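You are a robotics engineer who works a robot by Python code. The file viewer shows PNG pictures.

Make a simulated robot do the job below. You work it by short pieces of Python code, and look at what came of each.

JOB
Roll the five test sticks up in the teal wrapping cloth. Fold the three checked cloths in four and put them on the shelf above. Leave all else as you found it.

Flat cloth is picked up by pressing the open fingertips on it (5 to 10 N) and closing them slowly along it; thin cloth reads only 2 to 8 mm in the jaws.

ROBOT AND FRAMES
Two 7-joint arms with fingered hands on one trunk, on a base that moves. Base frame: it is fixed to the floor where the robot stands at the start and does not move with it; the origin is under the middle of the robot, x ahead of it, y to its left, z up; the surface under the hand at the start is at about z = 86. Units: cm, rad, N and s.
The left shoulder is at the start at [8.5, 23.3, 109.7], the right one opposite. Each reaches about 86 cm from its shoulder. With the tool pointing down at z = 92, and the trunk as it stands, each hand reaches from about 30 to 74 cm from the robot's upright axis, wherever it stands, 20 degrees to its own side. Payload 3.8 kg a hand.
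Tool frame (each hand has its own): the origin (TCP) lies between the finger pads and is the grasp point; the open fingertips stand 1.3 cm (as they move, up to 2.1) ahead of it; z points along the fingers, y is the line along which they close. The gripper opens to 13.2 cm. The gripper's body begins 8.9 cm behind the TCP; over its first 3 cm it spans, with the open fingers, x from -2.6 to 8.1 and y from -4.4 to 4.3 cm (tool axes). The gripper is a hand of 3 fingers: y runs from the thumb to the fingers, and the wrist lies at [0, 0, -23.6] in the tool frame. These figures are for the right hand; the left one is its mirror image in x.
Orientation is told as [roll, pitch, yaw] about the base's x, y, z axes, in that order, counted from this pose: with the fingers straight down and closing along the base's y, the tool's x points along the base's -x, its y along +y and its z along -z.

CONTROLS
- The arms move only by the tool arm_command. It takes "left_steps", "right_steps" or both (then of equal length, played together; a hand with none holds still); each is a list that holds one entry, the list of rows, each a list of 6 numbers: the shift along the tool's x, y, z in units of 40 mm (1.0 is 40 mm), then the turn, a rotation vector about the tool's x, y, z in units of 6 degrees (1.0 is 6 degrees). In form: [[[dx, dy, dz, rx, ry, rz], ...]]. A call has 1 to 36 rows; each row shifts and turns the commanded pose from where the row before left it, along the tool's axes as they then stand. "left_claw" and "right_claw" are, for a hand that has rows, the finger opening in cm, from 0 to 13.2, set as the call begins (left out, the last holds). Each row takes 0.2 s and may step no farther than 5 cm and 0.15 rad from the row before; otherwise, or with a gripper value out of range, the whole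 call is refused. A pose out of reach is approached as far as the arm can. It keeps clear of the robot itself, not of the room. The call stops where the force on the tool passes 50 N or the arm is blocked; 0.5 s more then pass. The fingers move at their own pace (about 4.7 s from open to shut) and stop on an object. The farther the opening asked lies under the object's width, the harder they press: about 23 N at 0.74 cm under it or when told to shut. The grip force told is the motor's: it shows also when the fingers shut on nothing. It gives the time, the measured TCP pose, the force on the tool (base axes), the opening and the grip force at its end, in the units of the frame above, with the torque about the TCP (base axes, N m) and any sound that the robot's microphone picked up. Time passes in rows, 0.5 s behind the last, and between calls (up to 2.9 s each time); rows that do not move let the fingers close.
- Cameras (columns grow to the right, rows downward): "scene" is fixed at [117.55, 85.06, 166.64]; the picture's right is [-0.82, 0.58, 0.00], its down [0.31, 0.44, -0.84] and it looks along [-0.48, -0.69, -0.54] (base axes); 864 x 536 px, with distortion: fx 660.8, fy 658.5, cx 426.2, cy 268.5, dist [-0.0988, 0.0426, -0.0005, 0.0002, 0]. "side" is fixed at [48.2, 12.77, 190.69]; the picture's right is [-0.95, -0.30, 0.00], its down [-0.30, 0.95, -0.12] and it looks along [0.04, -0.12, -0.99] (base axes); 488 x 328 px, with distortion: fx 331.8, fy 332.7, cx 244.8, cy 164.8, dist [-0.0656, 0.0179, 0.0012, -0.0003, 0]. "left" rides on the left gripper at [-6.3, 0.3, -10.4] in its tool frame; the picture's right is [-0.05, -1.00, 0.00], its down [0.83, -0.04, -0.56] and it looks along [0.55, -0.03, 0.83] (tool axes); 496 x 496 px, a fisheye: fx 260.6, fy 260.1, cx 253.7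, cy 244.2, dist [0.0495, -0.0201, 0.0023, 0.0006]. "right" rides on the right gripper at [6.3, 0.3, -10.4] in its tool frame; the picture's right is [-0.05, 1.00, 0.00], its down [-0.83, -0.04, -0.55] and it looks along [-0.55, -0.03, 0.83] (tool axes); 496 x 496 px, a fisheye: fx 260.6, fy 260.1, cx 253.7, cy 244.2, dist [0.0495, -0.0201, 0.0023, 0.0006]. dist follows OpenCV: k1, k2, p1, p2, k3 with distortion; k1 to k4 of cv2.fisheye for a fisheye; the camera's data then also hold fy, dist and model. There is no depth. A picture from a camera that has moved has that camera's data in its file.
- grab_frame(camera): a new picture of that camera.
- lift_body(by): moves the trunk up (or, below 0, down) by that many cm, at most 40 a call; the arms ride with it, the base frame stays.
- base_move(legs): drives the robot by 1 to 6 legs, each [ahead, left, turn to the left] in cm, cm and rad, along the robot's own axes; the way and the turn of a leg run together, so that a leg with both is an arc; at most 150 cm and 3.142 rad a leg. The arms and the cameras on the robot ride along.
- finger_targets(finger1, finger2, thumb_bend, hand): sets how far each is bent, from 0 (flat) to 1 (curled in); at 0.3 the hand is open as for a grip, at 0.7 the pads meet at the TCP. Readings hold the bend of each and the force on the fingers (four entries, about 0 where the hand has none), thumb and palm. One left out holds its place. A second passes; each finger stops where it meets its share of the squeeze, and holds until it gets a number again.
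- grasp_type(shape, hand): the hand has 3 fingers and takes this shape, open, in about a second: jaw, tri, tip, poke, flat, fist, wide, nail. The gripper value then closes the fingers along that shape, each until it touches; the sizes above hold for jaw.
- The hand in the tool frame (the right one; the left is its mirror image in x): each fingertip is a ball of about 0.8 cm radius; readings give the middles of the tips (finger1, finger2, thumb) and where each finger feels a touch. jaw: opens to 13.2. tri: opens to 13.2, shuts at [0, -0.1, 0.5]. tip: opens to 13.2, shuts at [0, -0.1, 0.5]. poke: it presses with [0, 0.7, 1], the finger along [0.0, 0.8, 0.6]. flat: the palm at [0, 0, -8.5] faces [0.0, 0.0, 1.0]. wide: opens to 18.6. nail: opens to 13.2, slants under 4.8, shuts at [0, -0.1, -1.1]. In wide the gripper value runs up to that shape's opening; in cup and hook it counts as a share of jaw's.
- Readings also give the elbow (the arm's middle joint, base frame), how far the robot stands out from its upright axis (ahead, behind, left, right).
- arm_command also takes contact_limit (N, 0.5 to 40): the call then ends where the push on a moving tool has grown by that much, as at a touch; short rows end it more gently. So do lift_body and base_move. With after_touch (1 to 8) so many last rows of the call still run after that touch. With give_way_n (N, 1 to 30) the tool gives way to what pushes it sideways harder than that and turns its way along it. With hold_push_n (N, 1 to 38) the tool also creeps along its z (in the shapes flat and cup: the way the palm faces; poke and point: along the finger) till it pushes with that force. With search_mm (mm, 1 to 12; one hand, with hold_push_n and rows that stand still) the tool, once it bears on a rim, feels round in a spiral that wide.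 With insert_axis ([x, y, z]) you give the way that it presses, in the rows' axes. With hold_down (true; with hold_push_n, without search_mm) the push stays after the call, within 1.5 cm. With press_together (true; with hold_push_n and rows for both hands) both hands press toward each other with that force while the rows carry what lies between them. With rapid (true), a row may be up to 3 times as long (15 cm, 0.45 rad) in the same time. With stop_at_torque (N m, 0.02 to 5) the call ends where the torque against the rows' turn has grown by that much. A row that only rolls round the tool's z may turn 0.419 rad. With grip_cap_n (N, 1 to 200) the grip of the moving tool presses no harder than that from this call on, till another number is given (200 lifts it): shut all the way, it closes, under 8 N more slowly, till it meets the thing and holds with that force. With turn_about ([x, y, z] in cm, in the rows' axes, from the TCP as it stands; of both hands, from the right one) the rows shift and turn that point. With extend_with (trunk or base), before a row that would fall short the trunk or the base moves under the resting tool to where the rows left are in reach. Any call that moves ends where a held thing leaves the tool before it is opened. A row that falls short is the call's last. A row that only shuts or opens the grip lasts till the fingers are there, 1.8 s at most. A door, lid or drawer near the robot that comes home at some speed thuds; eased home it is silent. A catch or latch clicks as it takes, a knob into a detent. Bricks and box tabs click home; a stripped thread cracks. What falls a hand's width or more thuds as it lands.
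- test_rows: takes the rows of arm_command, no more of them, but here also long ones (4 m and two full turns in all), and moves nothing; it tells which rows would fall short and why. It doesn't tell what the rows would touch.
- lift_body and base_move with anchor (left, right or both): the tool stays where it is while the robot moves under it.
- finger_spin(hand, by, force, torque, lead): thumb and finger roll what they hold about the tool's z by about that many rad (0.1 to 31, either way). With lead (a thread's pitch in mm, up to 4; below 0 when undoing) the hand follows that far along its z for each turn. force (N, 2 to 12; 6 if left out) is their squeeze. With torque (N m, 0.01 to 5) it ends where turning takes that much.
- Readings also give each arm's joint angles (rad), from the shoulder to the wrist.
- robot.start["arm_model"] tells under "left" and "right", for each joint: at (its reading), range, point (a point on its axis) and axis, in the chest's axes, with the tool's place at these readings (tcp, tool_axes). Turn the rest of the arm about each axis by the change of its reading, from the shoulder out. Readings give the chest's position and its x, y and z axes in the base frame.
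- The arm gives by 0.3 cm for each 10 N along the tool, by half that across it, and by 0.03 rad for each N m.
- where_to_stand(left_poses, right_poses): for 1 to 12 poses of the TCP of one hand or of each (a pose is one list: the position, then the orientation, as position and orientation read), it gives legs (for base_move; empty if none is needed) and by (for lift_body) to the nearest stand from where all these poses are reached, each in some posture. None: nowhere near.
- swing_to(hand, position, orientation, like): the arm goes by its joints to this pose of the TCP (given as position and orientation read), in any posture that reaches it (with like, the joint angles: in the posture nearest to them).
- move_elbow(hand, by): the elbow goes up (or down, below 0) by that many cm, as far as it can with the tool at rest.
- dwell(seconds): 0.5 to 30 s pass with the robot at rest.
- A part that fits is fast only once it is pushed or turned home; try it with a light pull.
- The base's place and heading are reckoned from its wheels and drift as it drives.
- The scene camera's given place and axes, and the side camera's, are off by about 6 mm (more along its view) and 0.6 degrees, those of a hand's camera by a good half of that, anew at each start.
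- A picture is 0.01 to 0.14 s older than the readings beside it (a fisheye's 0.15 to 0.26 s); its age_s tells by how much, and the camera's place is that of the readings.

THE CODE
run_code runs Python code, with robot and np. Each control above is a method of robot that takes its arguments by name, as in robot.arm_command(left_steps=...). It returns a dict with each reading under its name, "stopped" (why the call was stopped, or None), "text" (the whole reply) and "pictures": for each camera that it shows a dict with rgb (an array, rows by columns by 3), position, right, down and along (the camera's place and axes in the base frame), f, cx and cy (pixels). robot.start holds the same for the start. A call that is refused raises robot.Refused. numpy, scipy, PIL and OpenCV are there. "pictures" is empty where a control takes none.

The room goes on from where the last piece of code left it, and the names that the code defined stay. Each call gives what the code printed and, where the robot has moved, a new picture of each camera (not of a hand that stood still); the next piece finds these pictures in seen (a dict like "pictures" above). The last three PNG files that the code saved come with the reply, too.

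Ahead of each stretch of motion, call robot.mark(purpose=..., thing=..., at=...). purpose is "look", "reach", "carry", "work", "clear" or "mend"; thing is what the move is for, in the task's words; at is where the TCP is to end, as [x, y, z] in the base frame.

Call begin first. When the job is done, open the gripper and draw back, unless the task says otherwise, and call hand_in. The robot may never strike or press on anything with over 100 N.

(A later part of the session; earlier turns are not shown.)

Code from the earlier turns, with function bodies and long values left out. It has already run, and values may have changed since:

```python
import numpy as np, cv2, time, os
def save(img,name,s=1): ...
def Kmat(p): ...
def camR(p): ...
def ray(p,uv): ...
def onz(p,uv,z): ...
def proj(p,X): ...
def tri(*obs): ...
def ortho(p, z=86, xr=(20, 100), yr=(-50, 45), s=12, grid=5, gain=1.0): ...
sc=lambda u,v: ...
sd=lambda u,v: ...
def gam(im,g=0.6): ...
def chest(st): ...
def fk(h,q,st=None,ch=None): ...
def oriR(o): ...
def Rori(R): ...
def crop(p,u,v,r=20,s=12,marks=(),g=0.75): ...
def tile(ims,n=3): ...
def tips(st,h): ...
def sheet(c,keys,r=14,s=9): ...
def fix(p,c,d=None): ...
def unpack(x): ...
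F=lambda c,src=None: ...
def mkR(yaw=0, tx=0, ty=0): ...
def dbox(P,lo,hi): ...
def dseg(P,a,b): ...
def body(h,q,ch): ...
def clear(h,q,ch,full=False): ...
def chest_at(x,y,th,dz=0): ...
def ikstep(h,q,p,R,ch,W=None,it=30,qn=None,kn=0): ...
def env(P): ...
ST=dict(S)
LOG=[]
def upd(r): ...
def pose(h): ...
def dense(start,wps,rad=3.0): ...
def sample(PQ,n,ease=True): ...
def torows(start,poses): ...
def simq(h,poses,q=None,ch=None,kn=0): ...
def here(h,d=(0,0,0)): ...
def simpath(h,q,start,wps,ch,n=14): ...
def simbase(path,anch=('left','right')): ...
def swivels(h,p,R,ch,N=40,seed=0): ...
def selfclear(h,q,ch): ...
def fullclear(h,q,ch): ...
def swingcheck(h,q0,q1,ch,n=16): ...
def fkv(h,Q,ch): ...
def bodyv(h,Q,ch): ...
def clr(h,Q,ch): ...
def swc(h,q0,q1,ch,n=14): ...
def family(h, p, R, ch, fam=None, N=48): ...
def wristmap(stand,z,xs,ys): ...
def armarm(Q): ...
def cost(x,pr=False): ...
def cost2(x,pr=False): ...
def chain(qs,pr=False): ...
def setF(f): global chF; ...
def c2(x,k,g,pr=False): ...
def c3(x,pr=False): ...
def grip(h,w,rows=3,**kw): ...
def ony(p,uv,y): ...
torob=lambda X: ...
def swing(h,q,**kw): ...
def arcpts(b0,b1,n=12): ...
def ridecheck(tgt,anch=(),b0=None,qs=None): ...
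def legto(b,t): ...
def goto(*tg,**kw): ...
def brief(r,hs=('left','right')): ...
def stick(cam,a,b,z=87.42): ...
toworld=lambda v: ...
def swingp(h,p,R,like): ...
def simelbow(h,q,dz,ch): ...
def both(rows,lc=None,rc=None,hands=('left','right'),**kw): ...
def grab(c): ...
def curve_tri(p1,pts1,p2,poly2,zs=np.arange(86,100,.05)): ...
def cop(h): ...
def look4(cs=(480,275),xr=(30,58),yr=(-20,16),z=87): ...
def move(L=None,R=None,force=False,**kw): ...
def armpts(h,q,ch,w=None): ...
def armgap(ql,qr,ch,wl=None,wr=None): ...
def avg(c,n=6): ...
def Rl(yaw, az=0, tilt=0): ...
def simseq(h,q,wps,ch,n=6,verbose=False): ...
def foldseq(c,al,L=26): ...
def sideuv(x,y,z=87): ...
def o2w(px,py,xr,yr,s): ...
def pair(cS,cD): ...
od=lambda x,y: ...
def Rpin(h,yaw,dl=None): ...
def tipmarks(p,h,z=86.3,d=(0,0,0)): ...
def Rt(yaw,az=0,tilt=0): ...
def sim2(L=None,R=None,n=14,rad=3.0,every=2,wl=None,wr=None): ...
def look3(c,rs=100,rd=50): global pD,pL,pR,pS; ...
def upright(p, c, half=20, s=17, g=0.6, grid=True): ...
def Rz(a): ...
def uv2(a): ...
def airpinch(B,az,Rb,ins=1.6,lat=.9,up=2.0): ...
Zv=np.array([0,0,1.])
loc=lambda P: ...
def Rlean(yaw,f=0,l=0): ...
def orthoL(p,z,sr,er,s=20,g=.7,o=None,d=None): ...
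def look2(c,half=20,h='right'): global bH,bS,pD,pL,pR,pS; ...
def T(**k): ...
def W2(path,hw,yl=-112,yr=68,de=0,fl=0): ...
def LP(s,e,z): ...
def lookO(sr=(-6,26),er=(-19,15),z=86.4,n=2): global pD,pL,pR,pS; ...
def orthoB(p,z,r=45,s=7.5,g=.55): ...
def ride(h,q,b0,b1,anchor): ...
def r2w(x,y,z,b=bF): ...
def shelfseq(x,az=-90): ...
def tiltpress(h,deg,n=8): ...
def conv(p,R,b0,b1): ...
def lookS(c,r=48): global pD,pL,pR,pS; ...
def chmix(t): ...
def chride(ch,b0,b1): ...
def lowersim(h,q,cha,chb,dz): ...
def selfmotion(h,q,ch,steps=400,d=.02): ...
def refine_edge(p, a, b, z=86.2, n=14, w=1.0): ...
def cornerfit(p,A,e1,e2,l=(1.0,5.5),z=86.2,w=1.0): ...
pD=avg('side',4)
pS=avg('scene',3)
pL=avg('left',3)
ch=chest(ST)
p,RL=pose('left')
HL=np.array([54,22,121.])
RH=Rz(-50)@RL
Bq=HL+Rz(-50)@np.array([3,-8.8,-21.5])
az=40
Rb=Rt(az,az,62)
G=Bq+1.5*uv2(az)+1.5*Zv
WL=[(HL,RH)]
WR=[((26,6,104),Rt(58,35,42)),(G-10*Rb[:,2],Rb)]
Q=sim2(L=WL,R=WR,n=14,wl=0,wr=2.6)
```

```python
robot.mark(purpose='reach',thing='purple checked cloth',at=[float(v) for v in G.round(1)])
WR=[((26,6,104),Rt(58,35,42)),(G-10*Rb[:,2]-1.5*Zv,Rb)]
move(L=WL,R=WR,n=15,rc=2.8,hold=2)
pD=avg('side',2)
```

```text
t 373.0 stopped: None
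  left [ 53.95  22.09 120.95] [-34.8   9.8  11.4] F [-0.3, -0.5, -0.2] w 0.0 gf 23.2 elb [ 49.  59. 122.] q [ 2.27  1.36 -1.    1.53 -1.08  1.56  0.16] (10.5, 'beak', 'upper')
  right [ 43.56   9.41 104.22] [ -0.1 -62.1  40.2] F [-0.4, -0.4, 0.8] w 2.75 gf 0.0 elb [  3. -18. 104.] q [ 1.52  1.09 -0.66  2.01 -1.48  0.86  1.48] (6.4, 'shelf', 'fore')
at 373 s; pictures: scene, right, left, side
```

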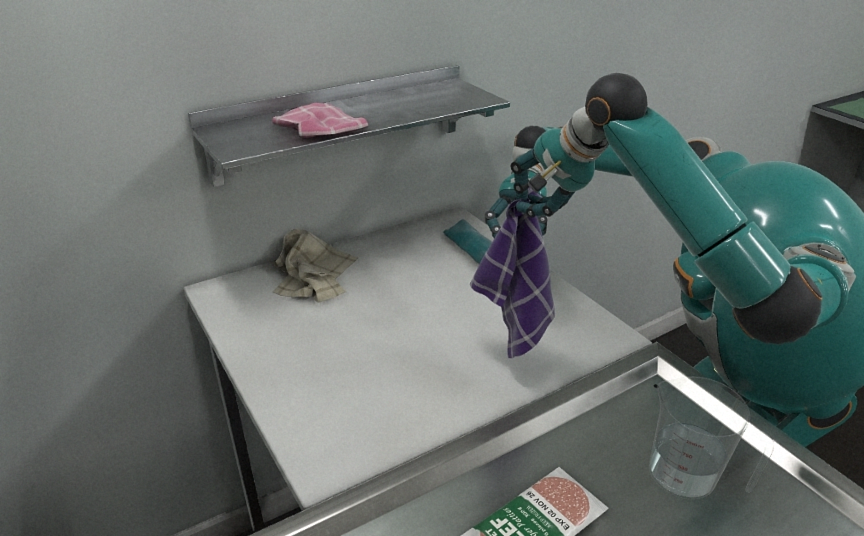

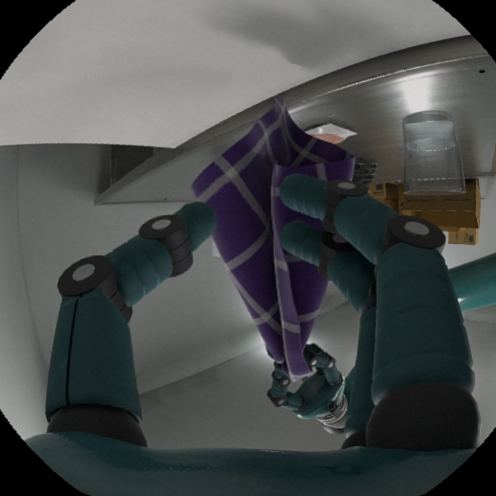

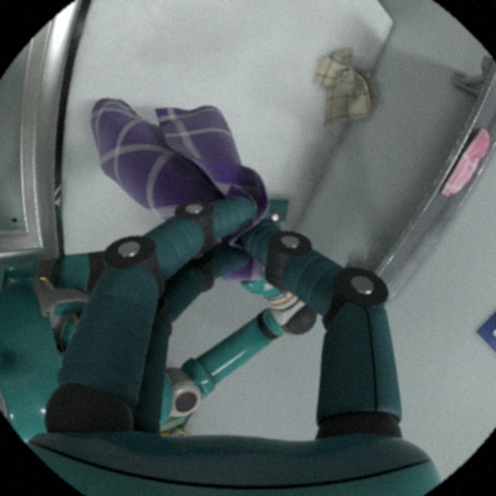

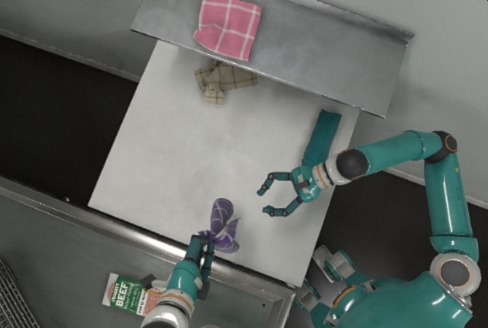

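```python
pL=avg('left',2); pR=avg('right',4); pS=avg('scene',3); pD=avg('side',4)
b=proj(pD,Bq[None])[0]; s_=proj(pS,Bq[None])[0]; print(b,s_,proj(pR,Bq[None])[0])
save(tile([crop(pR,248,230,r=113,s=3,g=.6),crop(pD,b[0],b[1]+10,r=42,s=8,g=.7),crop(pS,s_[0],s_[1]-20,r=85,s=4,g=.6),crop(pL,200,200,r=113,s=3,g=.6)],2),'a.png')
```

```text
[240.447 211.377] [505.032 283.894] [249.187 155.47 ]
at 374 s; pictures: a.png
```

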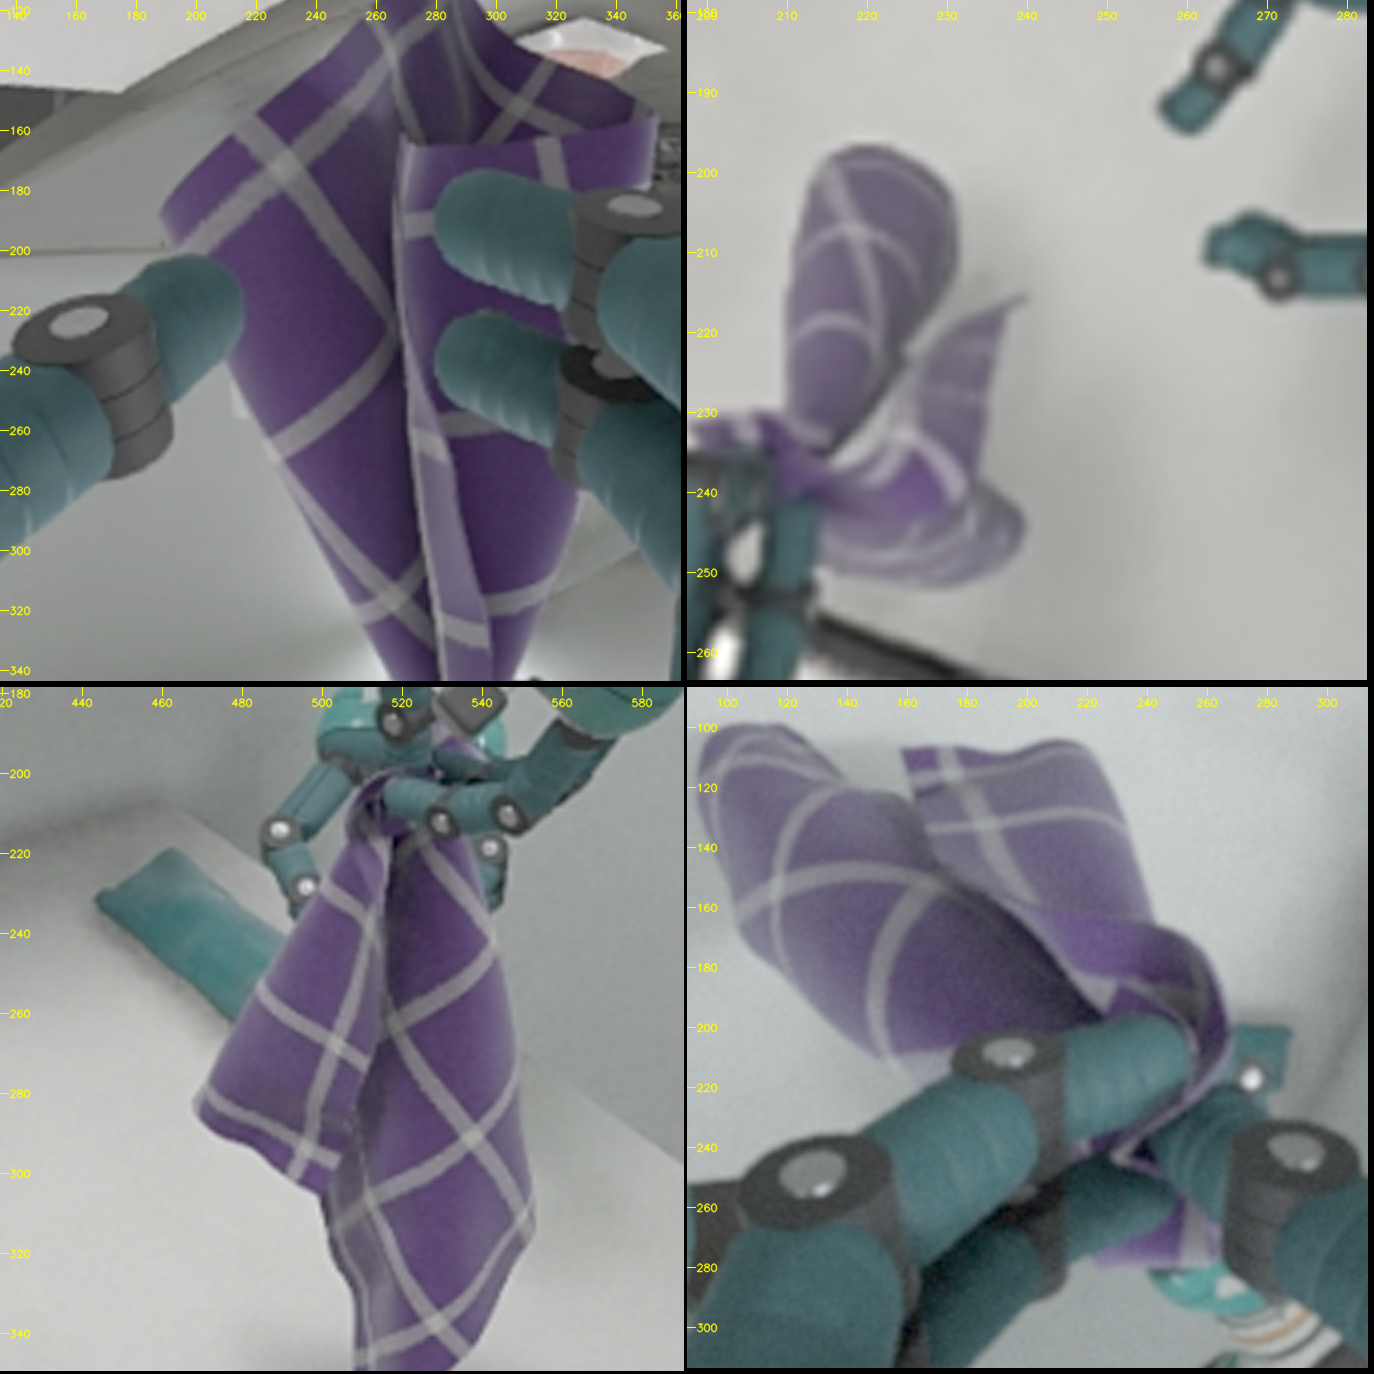

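```python
pR=avg('right',4); pD=avg('side',4); pS=avg('scene',2)
save(tile([crop(pR,290,200,r=68,s=5,g=.55),crop(pD,232,222,r=22,s=15,g=.8)],2),'a.png')
B,res=T(R=(267.5,162),D=(240,215.5)); print(B,res,B-pose('left')[0])
def onsph(p,uv,c,r):
    d=ray(p,uv)[0]; o=np.array(p['position'])-c; b=o@d; D=b*b-(o@o-r*r)
    return [(np.array(p['position'])+(-b+s*np.sqrt(max(D,0)))*d) for s in(-1,1)]
def azel(v): return round(np.degrees(np.arctan2(v[1],v[0]))),round(np.degrees(np.arcsin(v[2]/np.linalg.norm(v))))
for uv,r in [((315,164),7.7),((272,164.5),1.9),((353,156),13.5)]:
    print(uv,[(X.round(1),azel(X-B)) for X in onsph(pR,uv,B,r)])
print(pR['position'],pose('right')[0])
```

```text
[48.86 15.26 99.93] [0.17, 0.17] [ -5.09  -6.83 -21.02]
(315, 164) [(array([ 42. ,  12.2, 101.6]), (-156, 12)), (array([50.1, 22.8, 99. ]), (81, -7))]
(272, 164.5) [(array([ 47.2,  14.4, 100.5]), (-152, 17)), (array([49.9, 16.9, 99.8]), (58, -5))]
(353, 156) [(array([ 37.7,   8.1, 102.5]), (-148, 11)), (array([49.1, 28.5, 97.5]), (89, -10))]
[ 34.563   2.555 103.883] [ 43.56   9.41 104.22]
at 374 s; pictures: a.png
```

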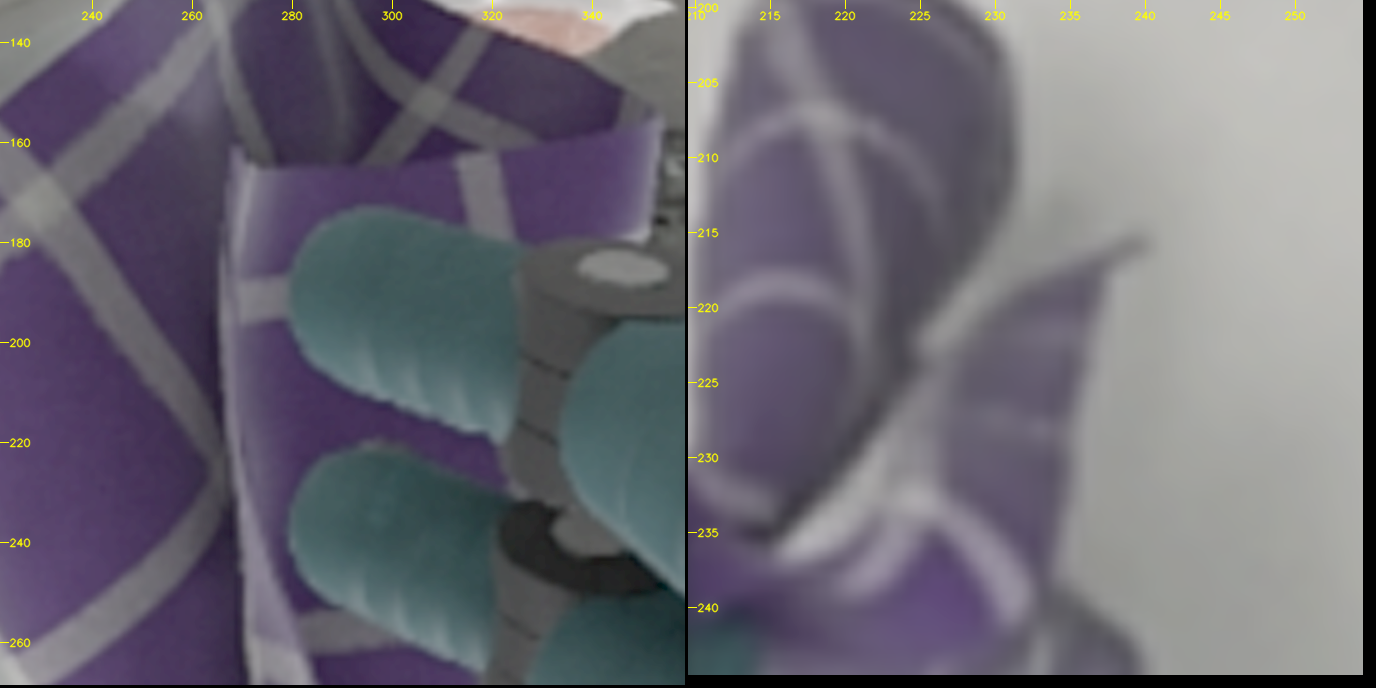

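```python
for uv in [(228,199),(231,205),(231,213),(226,221)]: print(uv,onz(pD,uv,100).round(1),onz(pD,uv,103).round(1))
print(T(R=(190,187),D=(221,197)),T(R=(228,174),D=(228,203)),T(R=(228,174),D=(230,210)))
az=48; Rb=Rt(az,az,64); G0=B+2.2*uv2(56)+2.0*Zv; G=G0-.45*Rb[:,2]
tp=np.array(ST['right_fingertips']); TP=G+tp@Rb.T; print(G.round(2),TP.round(2))
WR=[(G-4*uv2(az)+1.0*Zv,Rb),(G,Rb)]
sim2(R=WR,n=7,wl=0,wr=2.7);
save(tile([crop(pR,270,190,r=68,s=5,g=.55,marks=proj(pR,np.vstack([TP,G0]))),crop(pD,232,212,r=22,s=15,g=.8,marks=proj(pD,np.vstack([TP,G0])))],2),'a.png')
```

```text
(228, 199) [ 53.4  11.8 100. ] [ 53.2  11.9 103. ]
(231, 205) [ 52.1  13.1 100. ] [ 52.   13.1 103. ]
(231, 213) [ 51.5  15.2 100. ] [ 51.4  15.1 103. ]
(226, 221) [ 52.2  17.6 100. ] [ 52.   17.5 103. ]
(array([ 55.24,  12.01, 101.11]), [0.15, 0.15]) (array([ 52.63,  13.51, 100.4 ]), [0.78, 0.78]) (array([ 52.1 ,  14.34, 100.37]), [0.2, 0.2])
[ 49.82  16.78 102.13] [[ 48.11  18.25 100.79]
 [ 48.83  18.96 102.99]
 [ 51.77  15.51 101.88]]
r [ 45.  11. 104.] q[ 1.54  1.01 -0.69  1.94 -1.46  0.87  1.4 ] e0.0 (7.2, 'shelf', 'fore') self18 |  (17.5, 'fing', 'fing')
r [ 47.  14. 103.] q[ 1.57  0.9  -0.73  1.85 -1.45  0.87  1.33] e0.0 (8.6, 'shelf', 'fore') self17 |  (16.3, 'fing', 'fing')
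r [ 49.  16. 102.] q[ 1.6   0.82 -0.77  1.8  -1.49  0.85  1.33] e0.0 (10.1, 'shelf', 'fore') self17 |  (15.8, 'fing', 'fing')
r [ 50.  17. 102.] q[ 1.61  0.81 -0.78  1.79 -1.5   0.85  1.33] e0.0 (10.3, 'shelf', 'fore') self17 |  (15.5, 'fing', 'hand')
at 374 s; pictures: a.png
```

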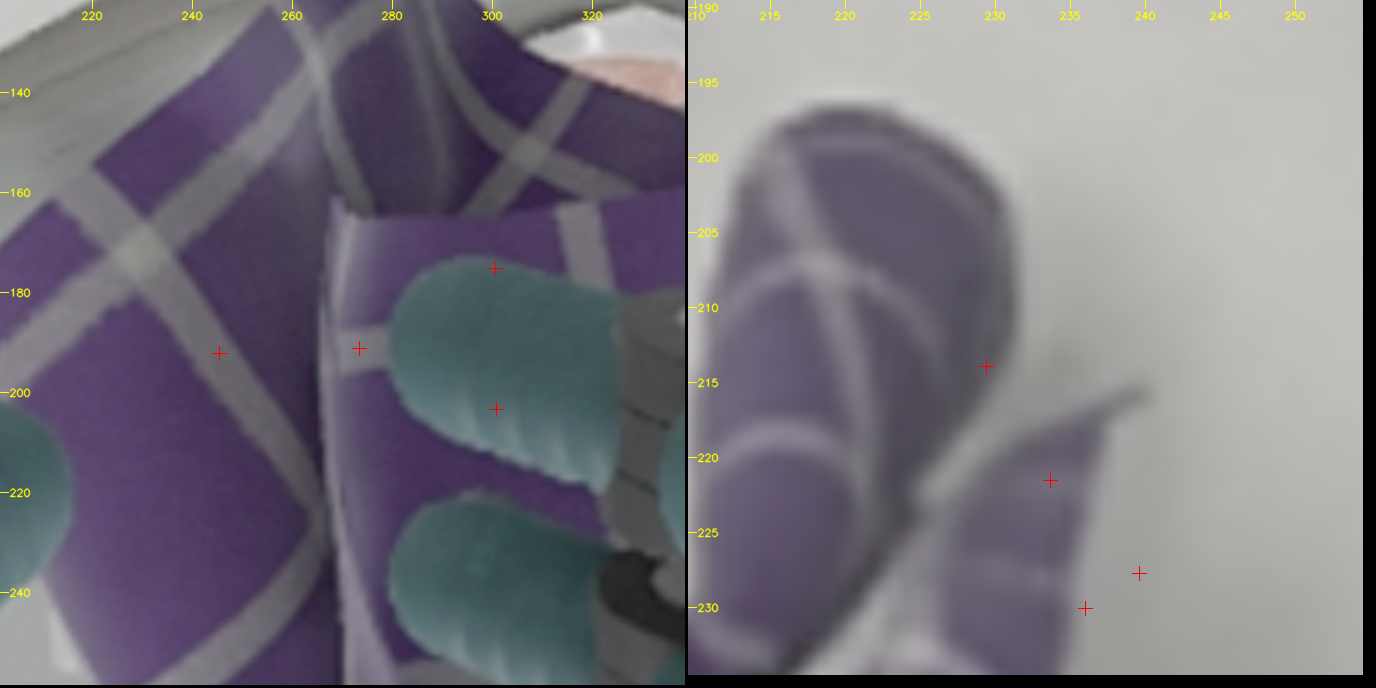

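```python
G0=B+2.2*uv2(51)+2.0*Zv; G=G0-.45*Rb[:,2]+.9*uv2(az+90)
move(R=[(G-4*uv2(az)+.8*Zv,Rb),(G,Rb)],n=9,hold=1)
pR=avg('right',3); pD=avg('side',3); pS=avg('scene',2)
save(tile([crop(pR,250,210,r=68,s=5,g=.55),crop(pD,236,215,r=22,s=15,g=.8)],2),'a.png')
```

```text
t 375.7 stopped: None
  right [ 49.37  17.22 102.1 ] [  0.1 -64.   47.5] F [-0.3, -0.2, 0.3] w 2.75 gf 0.1 elb [ 11. -14. 102.] q [ 1.6   0.81 -0.78  1.82 -1.53  0.84  1.38] (10.5, 'shelf', 'fore')
at 376 s; pictures: scene, right, side, a.png
```

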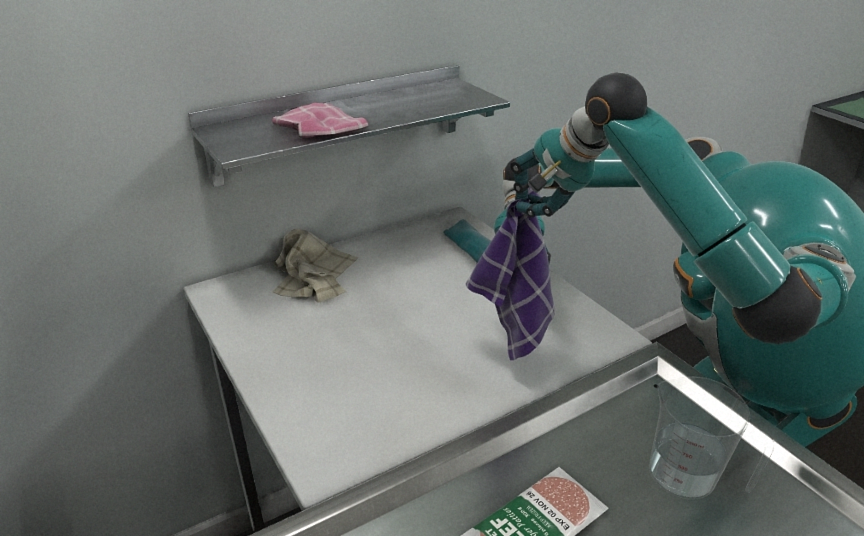

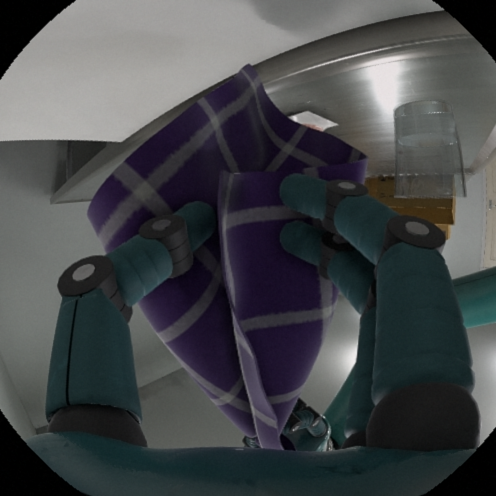

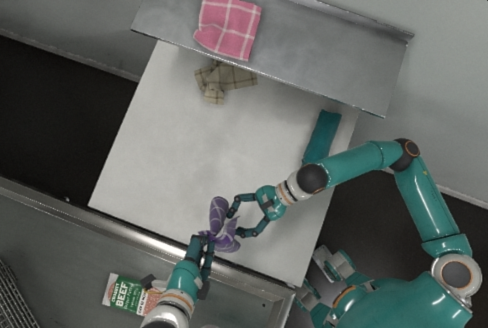

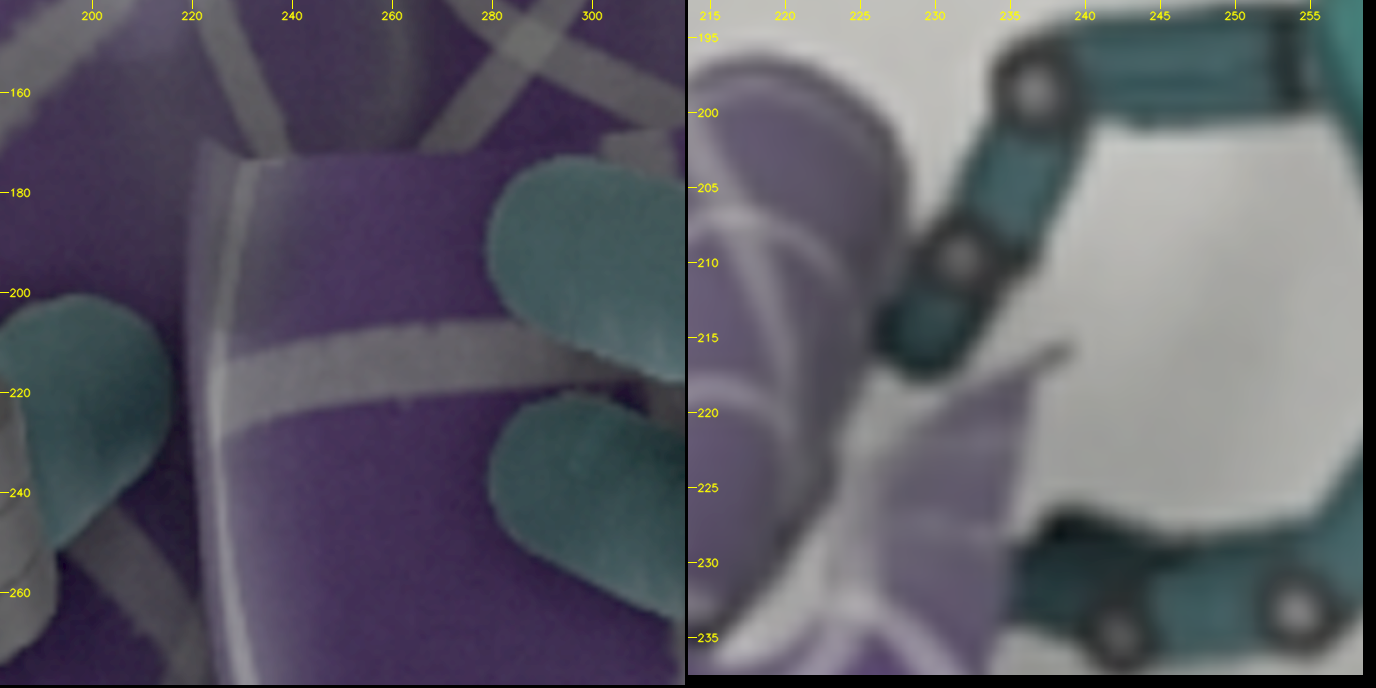

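```python
grip('right',0,rows=7)
pR=avg('right',3); pD=avg('side',3); pS=avg('scene',2)
save(tile([crop(pR,250,220,r=85,s=4,g=.55),crop(pD,236,218,r=22,s=15,g=.8)],2),'a.png')
```

```text
t 379.6 stopped: None
  right [ 49.36  17.24 102.09] [  0.2 -64.1  47.5] F [-0.5, -0.2, 1.1] w 0.0 gf 23.2 elb [ 11. -14. 102.] q [ 1.6   0.81 -0.78  1.82 -1.53  0.84  1.38] (10.5, 'shelf', 'fore')
at 380 s; pictures: scene, right, side, a.png
```

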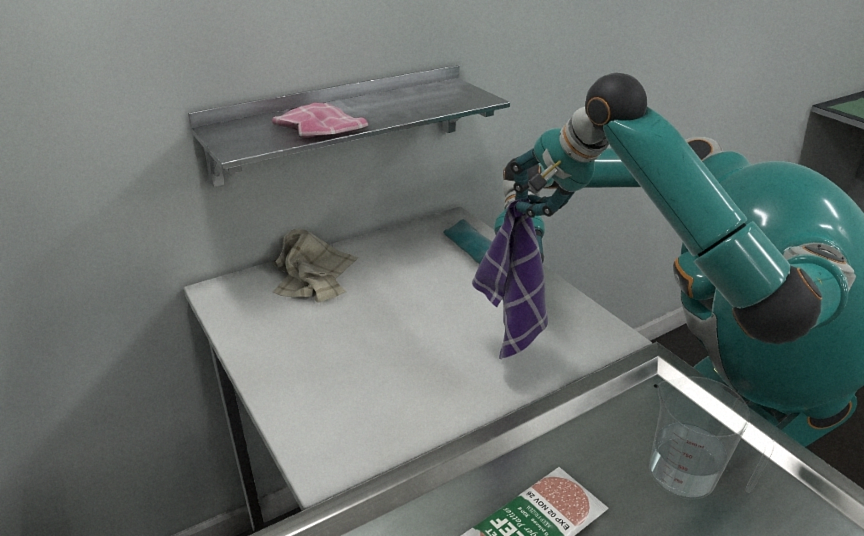

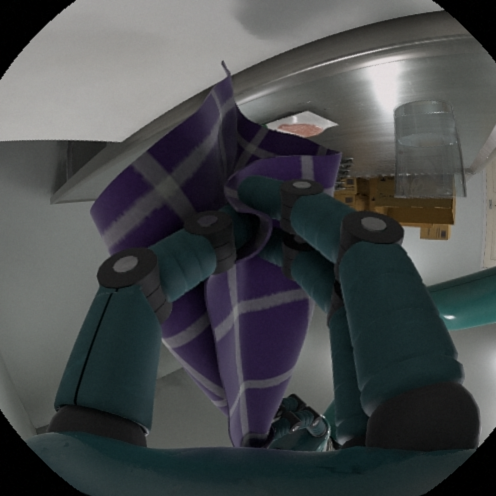

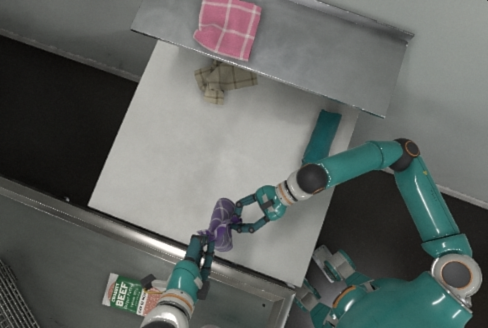

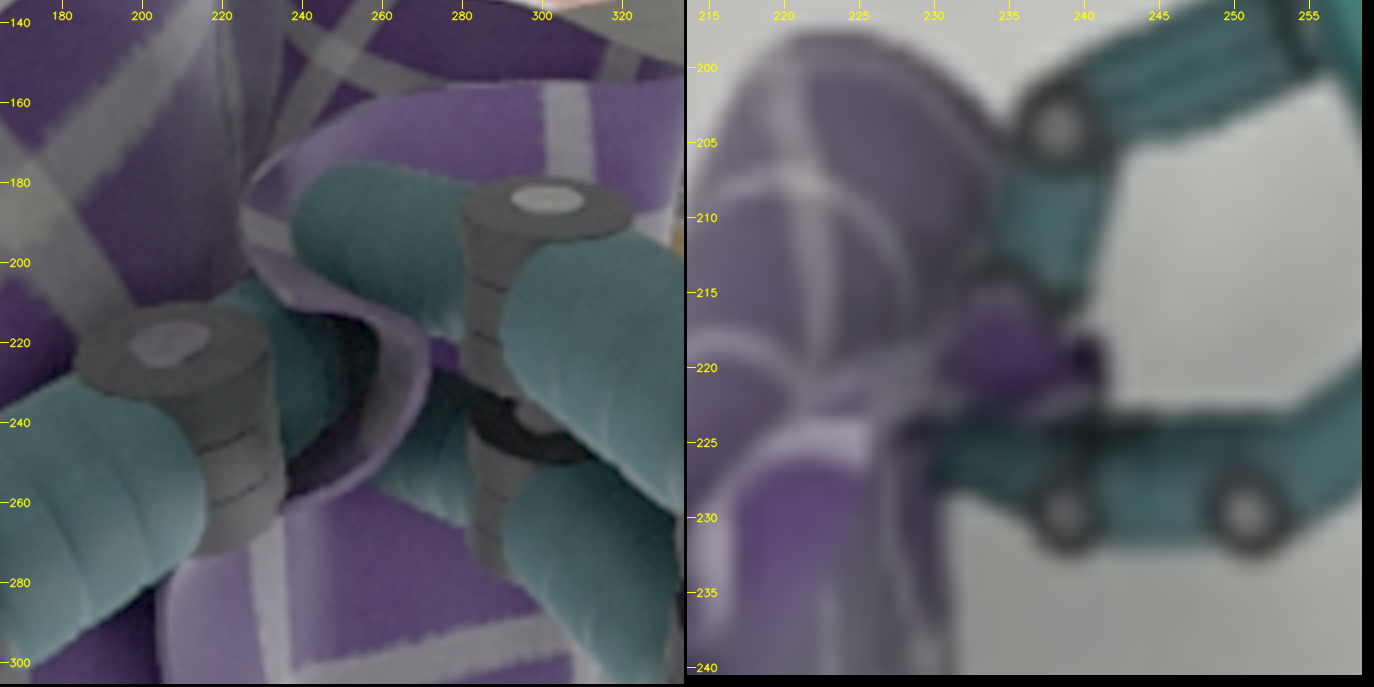

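```python
pl,RL=pose('left'); pr,RR_=pose('right'); print(np.linalg.norm(pl-pr))
WL=[(LP(-3,11.5,118),Rt(40,-55,26)),(LP(-5,11.3,111.5),Rlean(68,18,0))]
WR=[(LP(-2,-3,104.5),Rt(55,30,45)),(LP(-5,-9.3,114),Rlean(66,24,0))]
Q=sim2(L=WL,R=WR,n=16,wl=0,wr=0,rad=5)
a=sample(dense(pose('left'),WL,5),16); b=sample(dense(pose('right'),WR,5),16); print(np.round([np.linalg.norm(x[0]-y[0]) for x,y in zip(a,b)],1))
```

```text
19.995404472028063
l [ 52.  23. 120.] q[ 2.3   1.38 -1.02  1.64 -1.12  1.56  0.33] e0.0 (10.9, 'beak', 'upper') self20 | r [ 48.  16. 103.] q[ 1.65  0.89 -0.79  1.88 -1.56  0.92  1.42] e0.0 (8.6, 'shelf', 'fore') self17 |  (15.1, 'fing', 'fing')
l [ 50.  23. 120.] q[ 2.36  1.39 -1.05  1.75 -1.18  1.59  0.54] e0.0 (11.4, 'beak', 'upper') self20 | r [ 45.  13. 103.] q[ 1.72  0.97 -0.8   1.96 -1.59  1.02  1.45] e0.0 (7.0, 'shelf', 'fore') self18 |  (15.1, 'fing', 'fing')
l [ 48.  24. 119.] q[ 2.41  1.37 -1.08  1.84 -1.21  1.64  0.75] e0.0 (12.0, 'beak', 'upper') self20 | r [ 43.  11. 104.] q[ 1.79  1.04 -0.81  2.02 -1.59  1.14  1.46] e0.0 (6.6, 'shelf', 'fore') self18 |  (15.1, 'fing', 'fing')
l [ 47.  24. 118.] q[ 2.46  1.34 -1.12  1.91 -1.23  1.69  0.95] e0.0 (12.3, 'beak', 'upper') self19 | r [ 41.  10. 106.] q[ 1.9   1.06 -0.83  2.02 -1.56  1.29  1.44] e0.0 (6.7, 'shelf', 'fore') self18 |  (14.7, 'fing', 'fing')
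l [ 46.  24. 116.] q[ 2.48  1.31 -1.16  1.95 -1.24  1.72  1.13] e0.0 (12.5, 'beak', 'upper') self19 | r [ 40.   9. 108.] q[ 2.02  1.05 -0.86  1.97 -1.51  1.45  1.4 ] e0.0 (7.2, 'shelf', 'fore') self18 |  (14.0, 'fing', 'fing')
l [ 45.  25. 114.] q[ 2.48  1.28 -1.2   1.97 -1.25  1.75  1.29] e0.0 (12.6, 'beak', 'upper') self19 | r [ 39.   7. 110.] q[ 2.14  1.02 -0.9   1.91 -1.48  1.61  1.35] e0.0 (8.0, 'shelf', 'fore') self18 |  (13.7, 'hand', 'hand')
l [ 45.  25. 113.] q[ 2.49  1.24 -1.24  1.99 -1.24  1.77  1.46] e0.0 (12.6, 'beak', 'upper') self19 | r [ 38.   6. 113.] q[ 2.25  0.99 -0.94  1.86 -1.46  1.76  1.29] e0.0 (8.9, 'shelf', 'fore') self17 |  (12.2, 'hand', 'hand')
l [ 45.  25. 111.] q[ 2.49  1.22 -1.26  1.99 -1.24  1.78  1.55] e0.0 (12.6, 'beak', 'upper') self18 | r [ 37.   6. 114.] q[ 2.31  0.96 -0.97  1.82 -1.46  1.84  1.25] e0.0 (9.5, 'shelf', 'fore') self17 |  (11.7, 'hand', 'hand')
[19.8 19.6 19.5 19.5 19.7 19.7 19.6 19.3 18.9 18.7 18.6 18.7 19.1 19.7 20.4 20.8]
at 380 s; pictures: none, as the robot has not moved
```

```python
robot.mark(purpose='work',thing='purple checked cloth',at=[float(v) for v in WL[-1][0].round(1)])
move(L=WL,R=WR,n=16,rad=5,hold=3)
pR=avg('right',2)
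```

```text
t 383.8 stopped: None
  left [ 44.6   24.81 111.56] [-18.    0.   67.9] F [-0.4, -0.7, -0.2] w 0.0 gf 23.1 elb [ 48.  55. 126.] q [ 2.5   1.22 -1.26  1.99 -1.23  1.78  1.54] (12.5, 'beak', 'upper')
  right [ 36.95   5.72 114.07] [-23.9  -0.5  66.3] F [-0.1, 0.0, 0.2] w 0.0 gf 23.0 elb [ 10. -11. 124.] q [ 2.37  0.99 -1.04  1.81 -1.42  1.79  1.23] (10.5, 'shelf', 'fore')
at 384 s; pictures: scene, right, left, side
```

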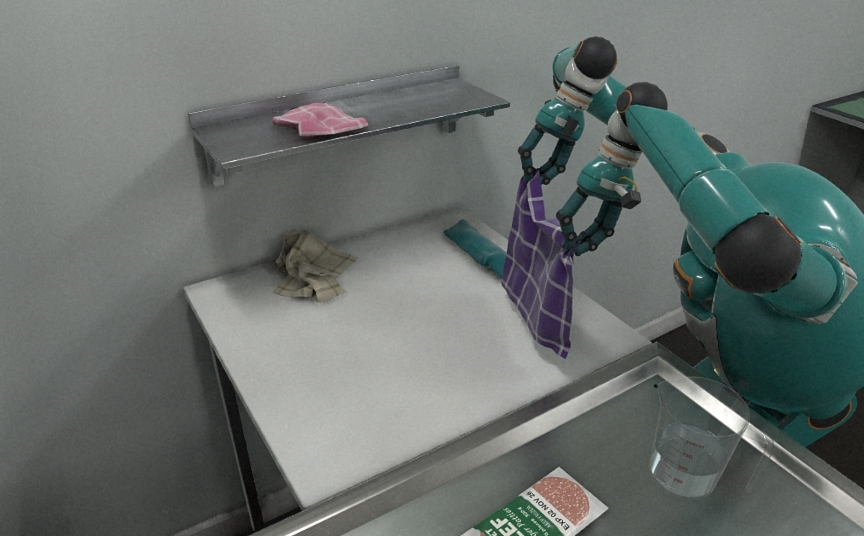

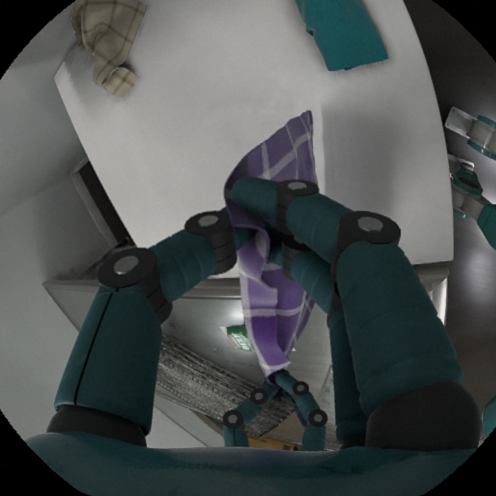

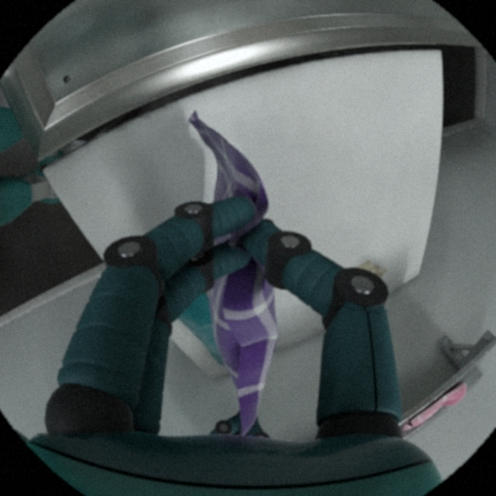

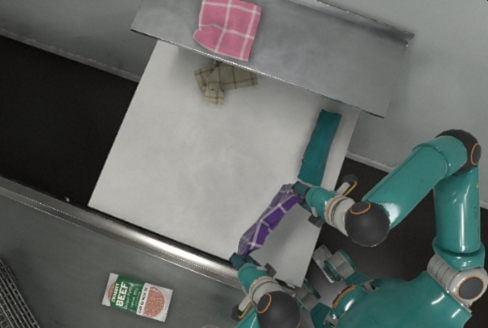

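```python
look3(LP(-5,1,102))
```

```text
at 385 s; pictures: a.png
```

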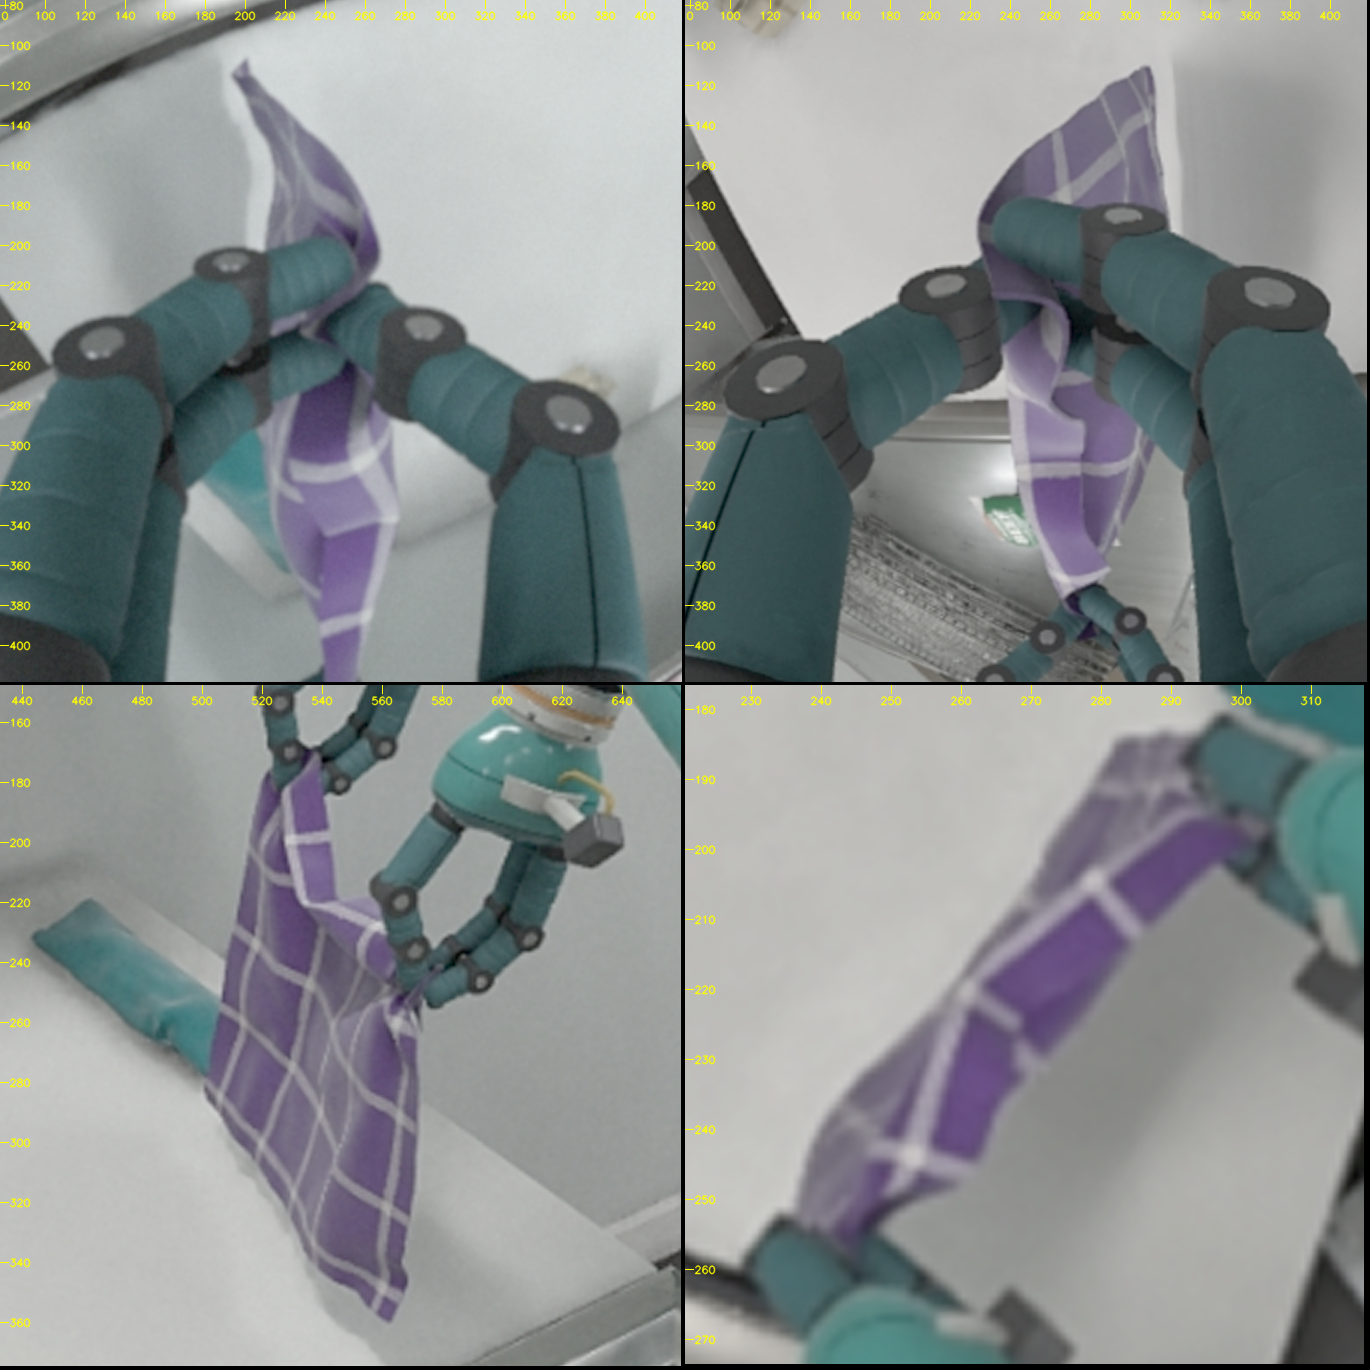

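```python
save(tile([crop(pL,200,120,r=22,s=14,g=.7),crop(pR,305,120,r=22,s=14,g=.7),crop(pS,556,345,r=22,s=14,g=.7),crop(pS,508,283,r=22,s=14,g=.7)],2),'a.png')
CL=T(L=(199,107.5),S=(562.5,360)); CR=T(R=(308,110),S=(501,283)); print(CL,CR,loc(CL[0]),loc(CR[0]),np.linalg.norm(CL[0]-CR[0]))
print(loc(pose('left')[0]),loc(pose('right')[0]))
```

```text
(array([47.24, 28.31, 90.72]), [0.23, 0.23]) (array([38.98,  2.27, 89.1 ]), [0.05, 0.05]) [-3.8 15.5 90.7] [ -1.7 -11.7  89.1] 27.366651238322895
[ -5.   11.3 111.6] [ -4.9  -9.3 114.1]
at 385 s; pictures: a.png
```

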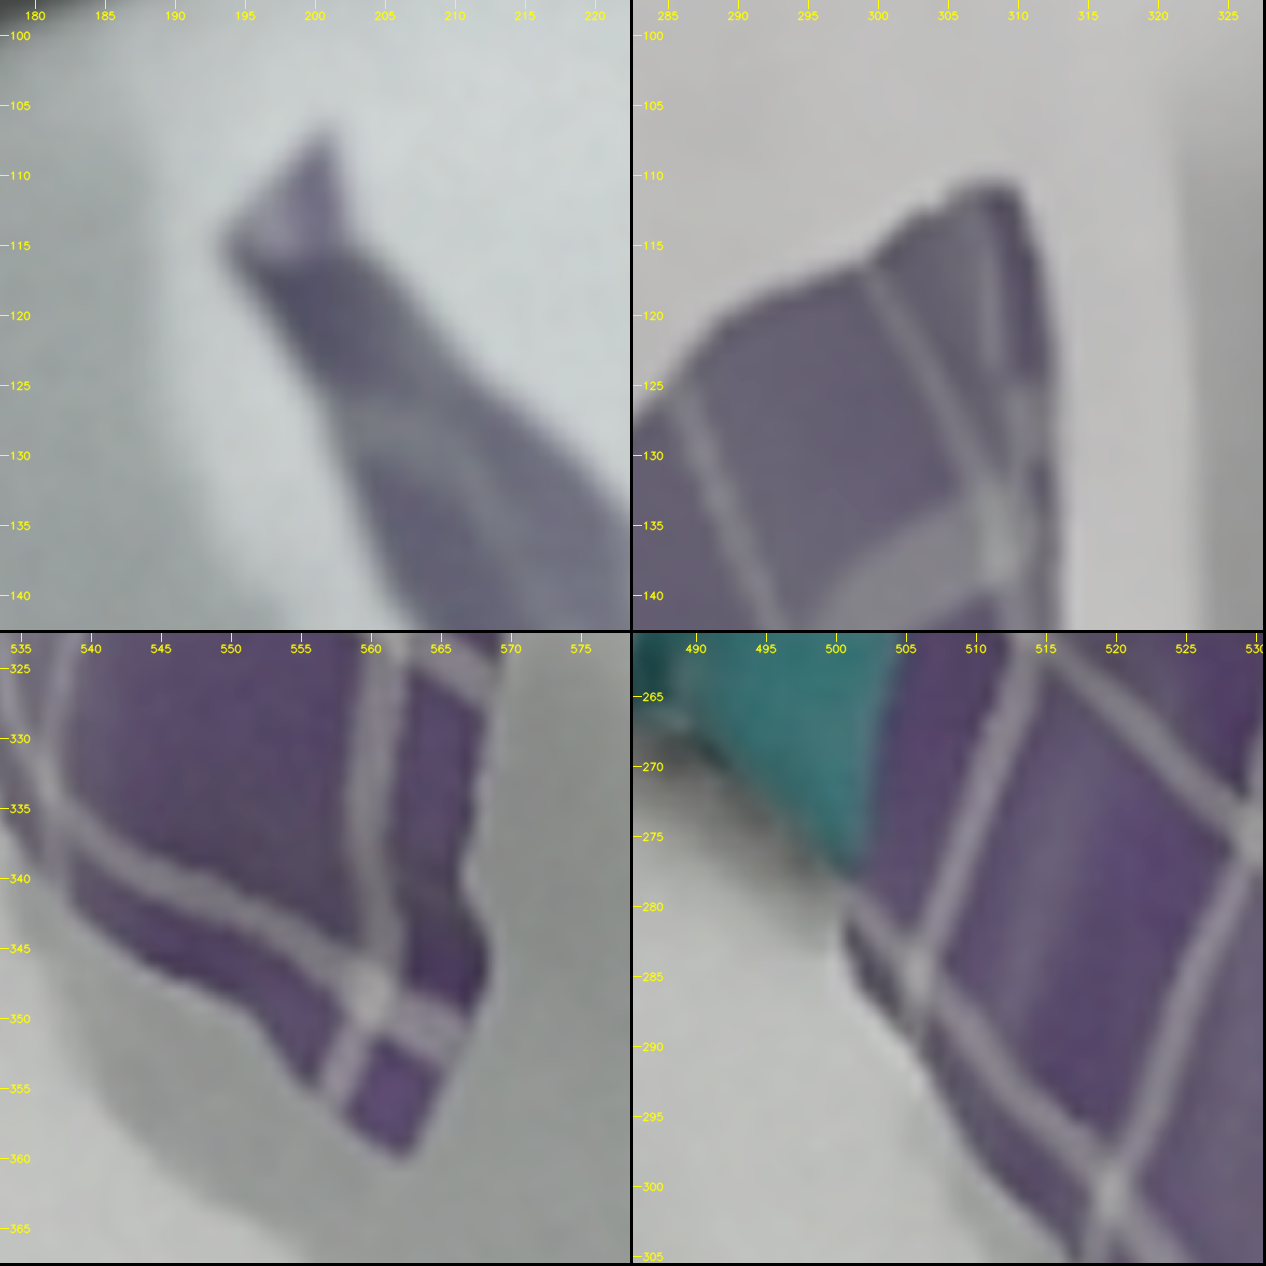

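```python
for i,l in enumerate(LOG):
    if len(l[2])==18 and abs(l[2][-1][0][2]-95.6)<.4 or (len(l[2])==11 and abs(l[2][-1][0][2]-89.6)<.1):
        print(i,l[0]); print(np.array([loc(p) for p,R in l[2]]).T)
```

```text
94 left
[[ -5.4  -4.1  -2.3  -0.4   1.5   3.4   5.2   6.8   8.3   9.7  11.3  12.7  14.1  15.3  16.6  18.   19.   19.5]
 [ 11.7  11.7  11.7  11.7  11.7  11.7  11.7  11.7  11.7  11.7  11.7  11.7  11.7  11.7  11.7  11.7  11.7  11.7]
 [112.7 111.5 111.  110.6 110.2 109.8 109.3 108.3 107.  105.8 104.5 103.2 101.8 100.4  99.   97.5  96.4  95.8]]
95 right
[[ -5.5  -4.7  -3.2  -1.3   0.7   2.6   4.5   6.3   7.7   9.3  10.8  12.4  13.8  15.1  16.5  17.8  18.9  19.5]
 [-11.8 -11.7 -11.7 -11.7 -11.7 -11.7 -11.7 -11.7 -11.7 -11.7 -11.7 -11.7 -11.7 -11.7 -11.7 -11.7 -11.7 -11.7]
 [112.5 110.8 110.  109.6 109.2 108.8 108.4 107.6 106.4 105.2 103.9 102.7 101.4 100.   98.6  97.2  96.1  95.5]]
96 left
[[18.4 16.3 14.2 12.2 10.3  8.5  6.6  4.9  3.5  2.4  1.9]
 [11.6 11.3 11.  10.7 10.5 10.2  9.9  9.7  9.5  9.3  9.2]
 [95.9 96.1 96.3 96.4 95.8 94.9 94.  92.9 91.5 90.2 89.6]]
97 right
[[ 18.8  17.4  16.   14.7  13.4  12.3  11.2  10.3   9.5   8.9   8.6]
 [-11.7 -11.9 -12.1 -12.3 -12.4 -12.6 -12.7 -12.7 -12.8 -12.9 -12.9]
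 [ 95.7  96.   96.3  96.1  95.4  94.5  93.5  92.4  91.1  90.1  89.6]]
at 385 s; pictures: none, as the robot has not moved
```

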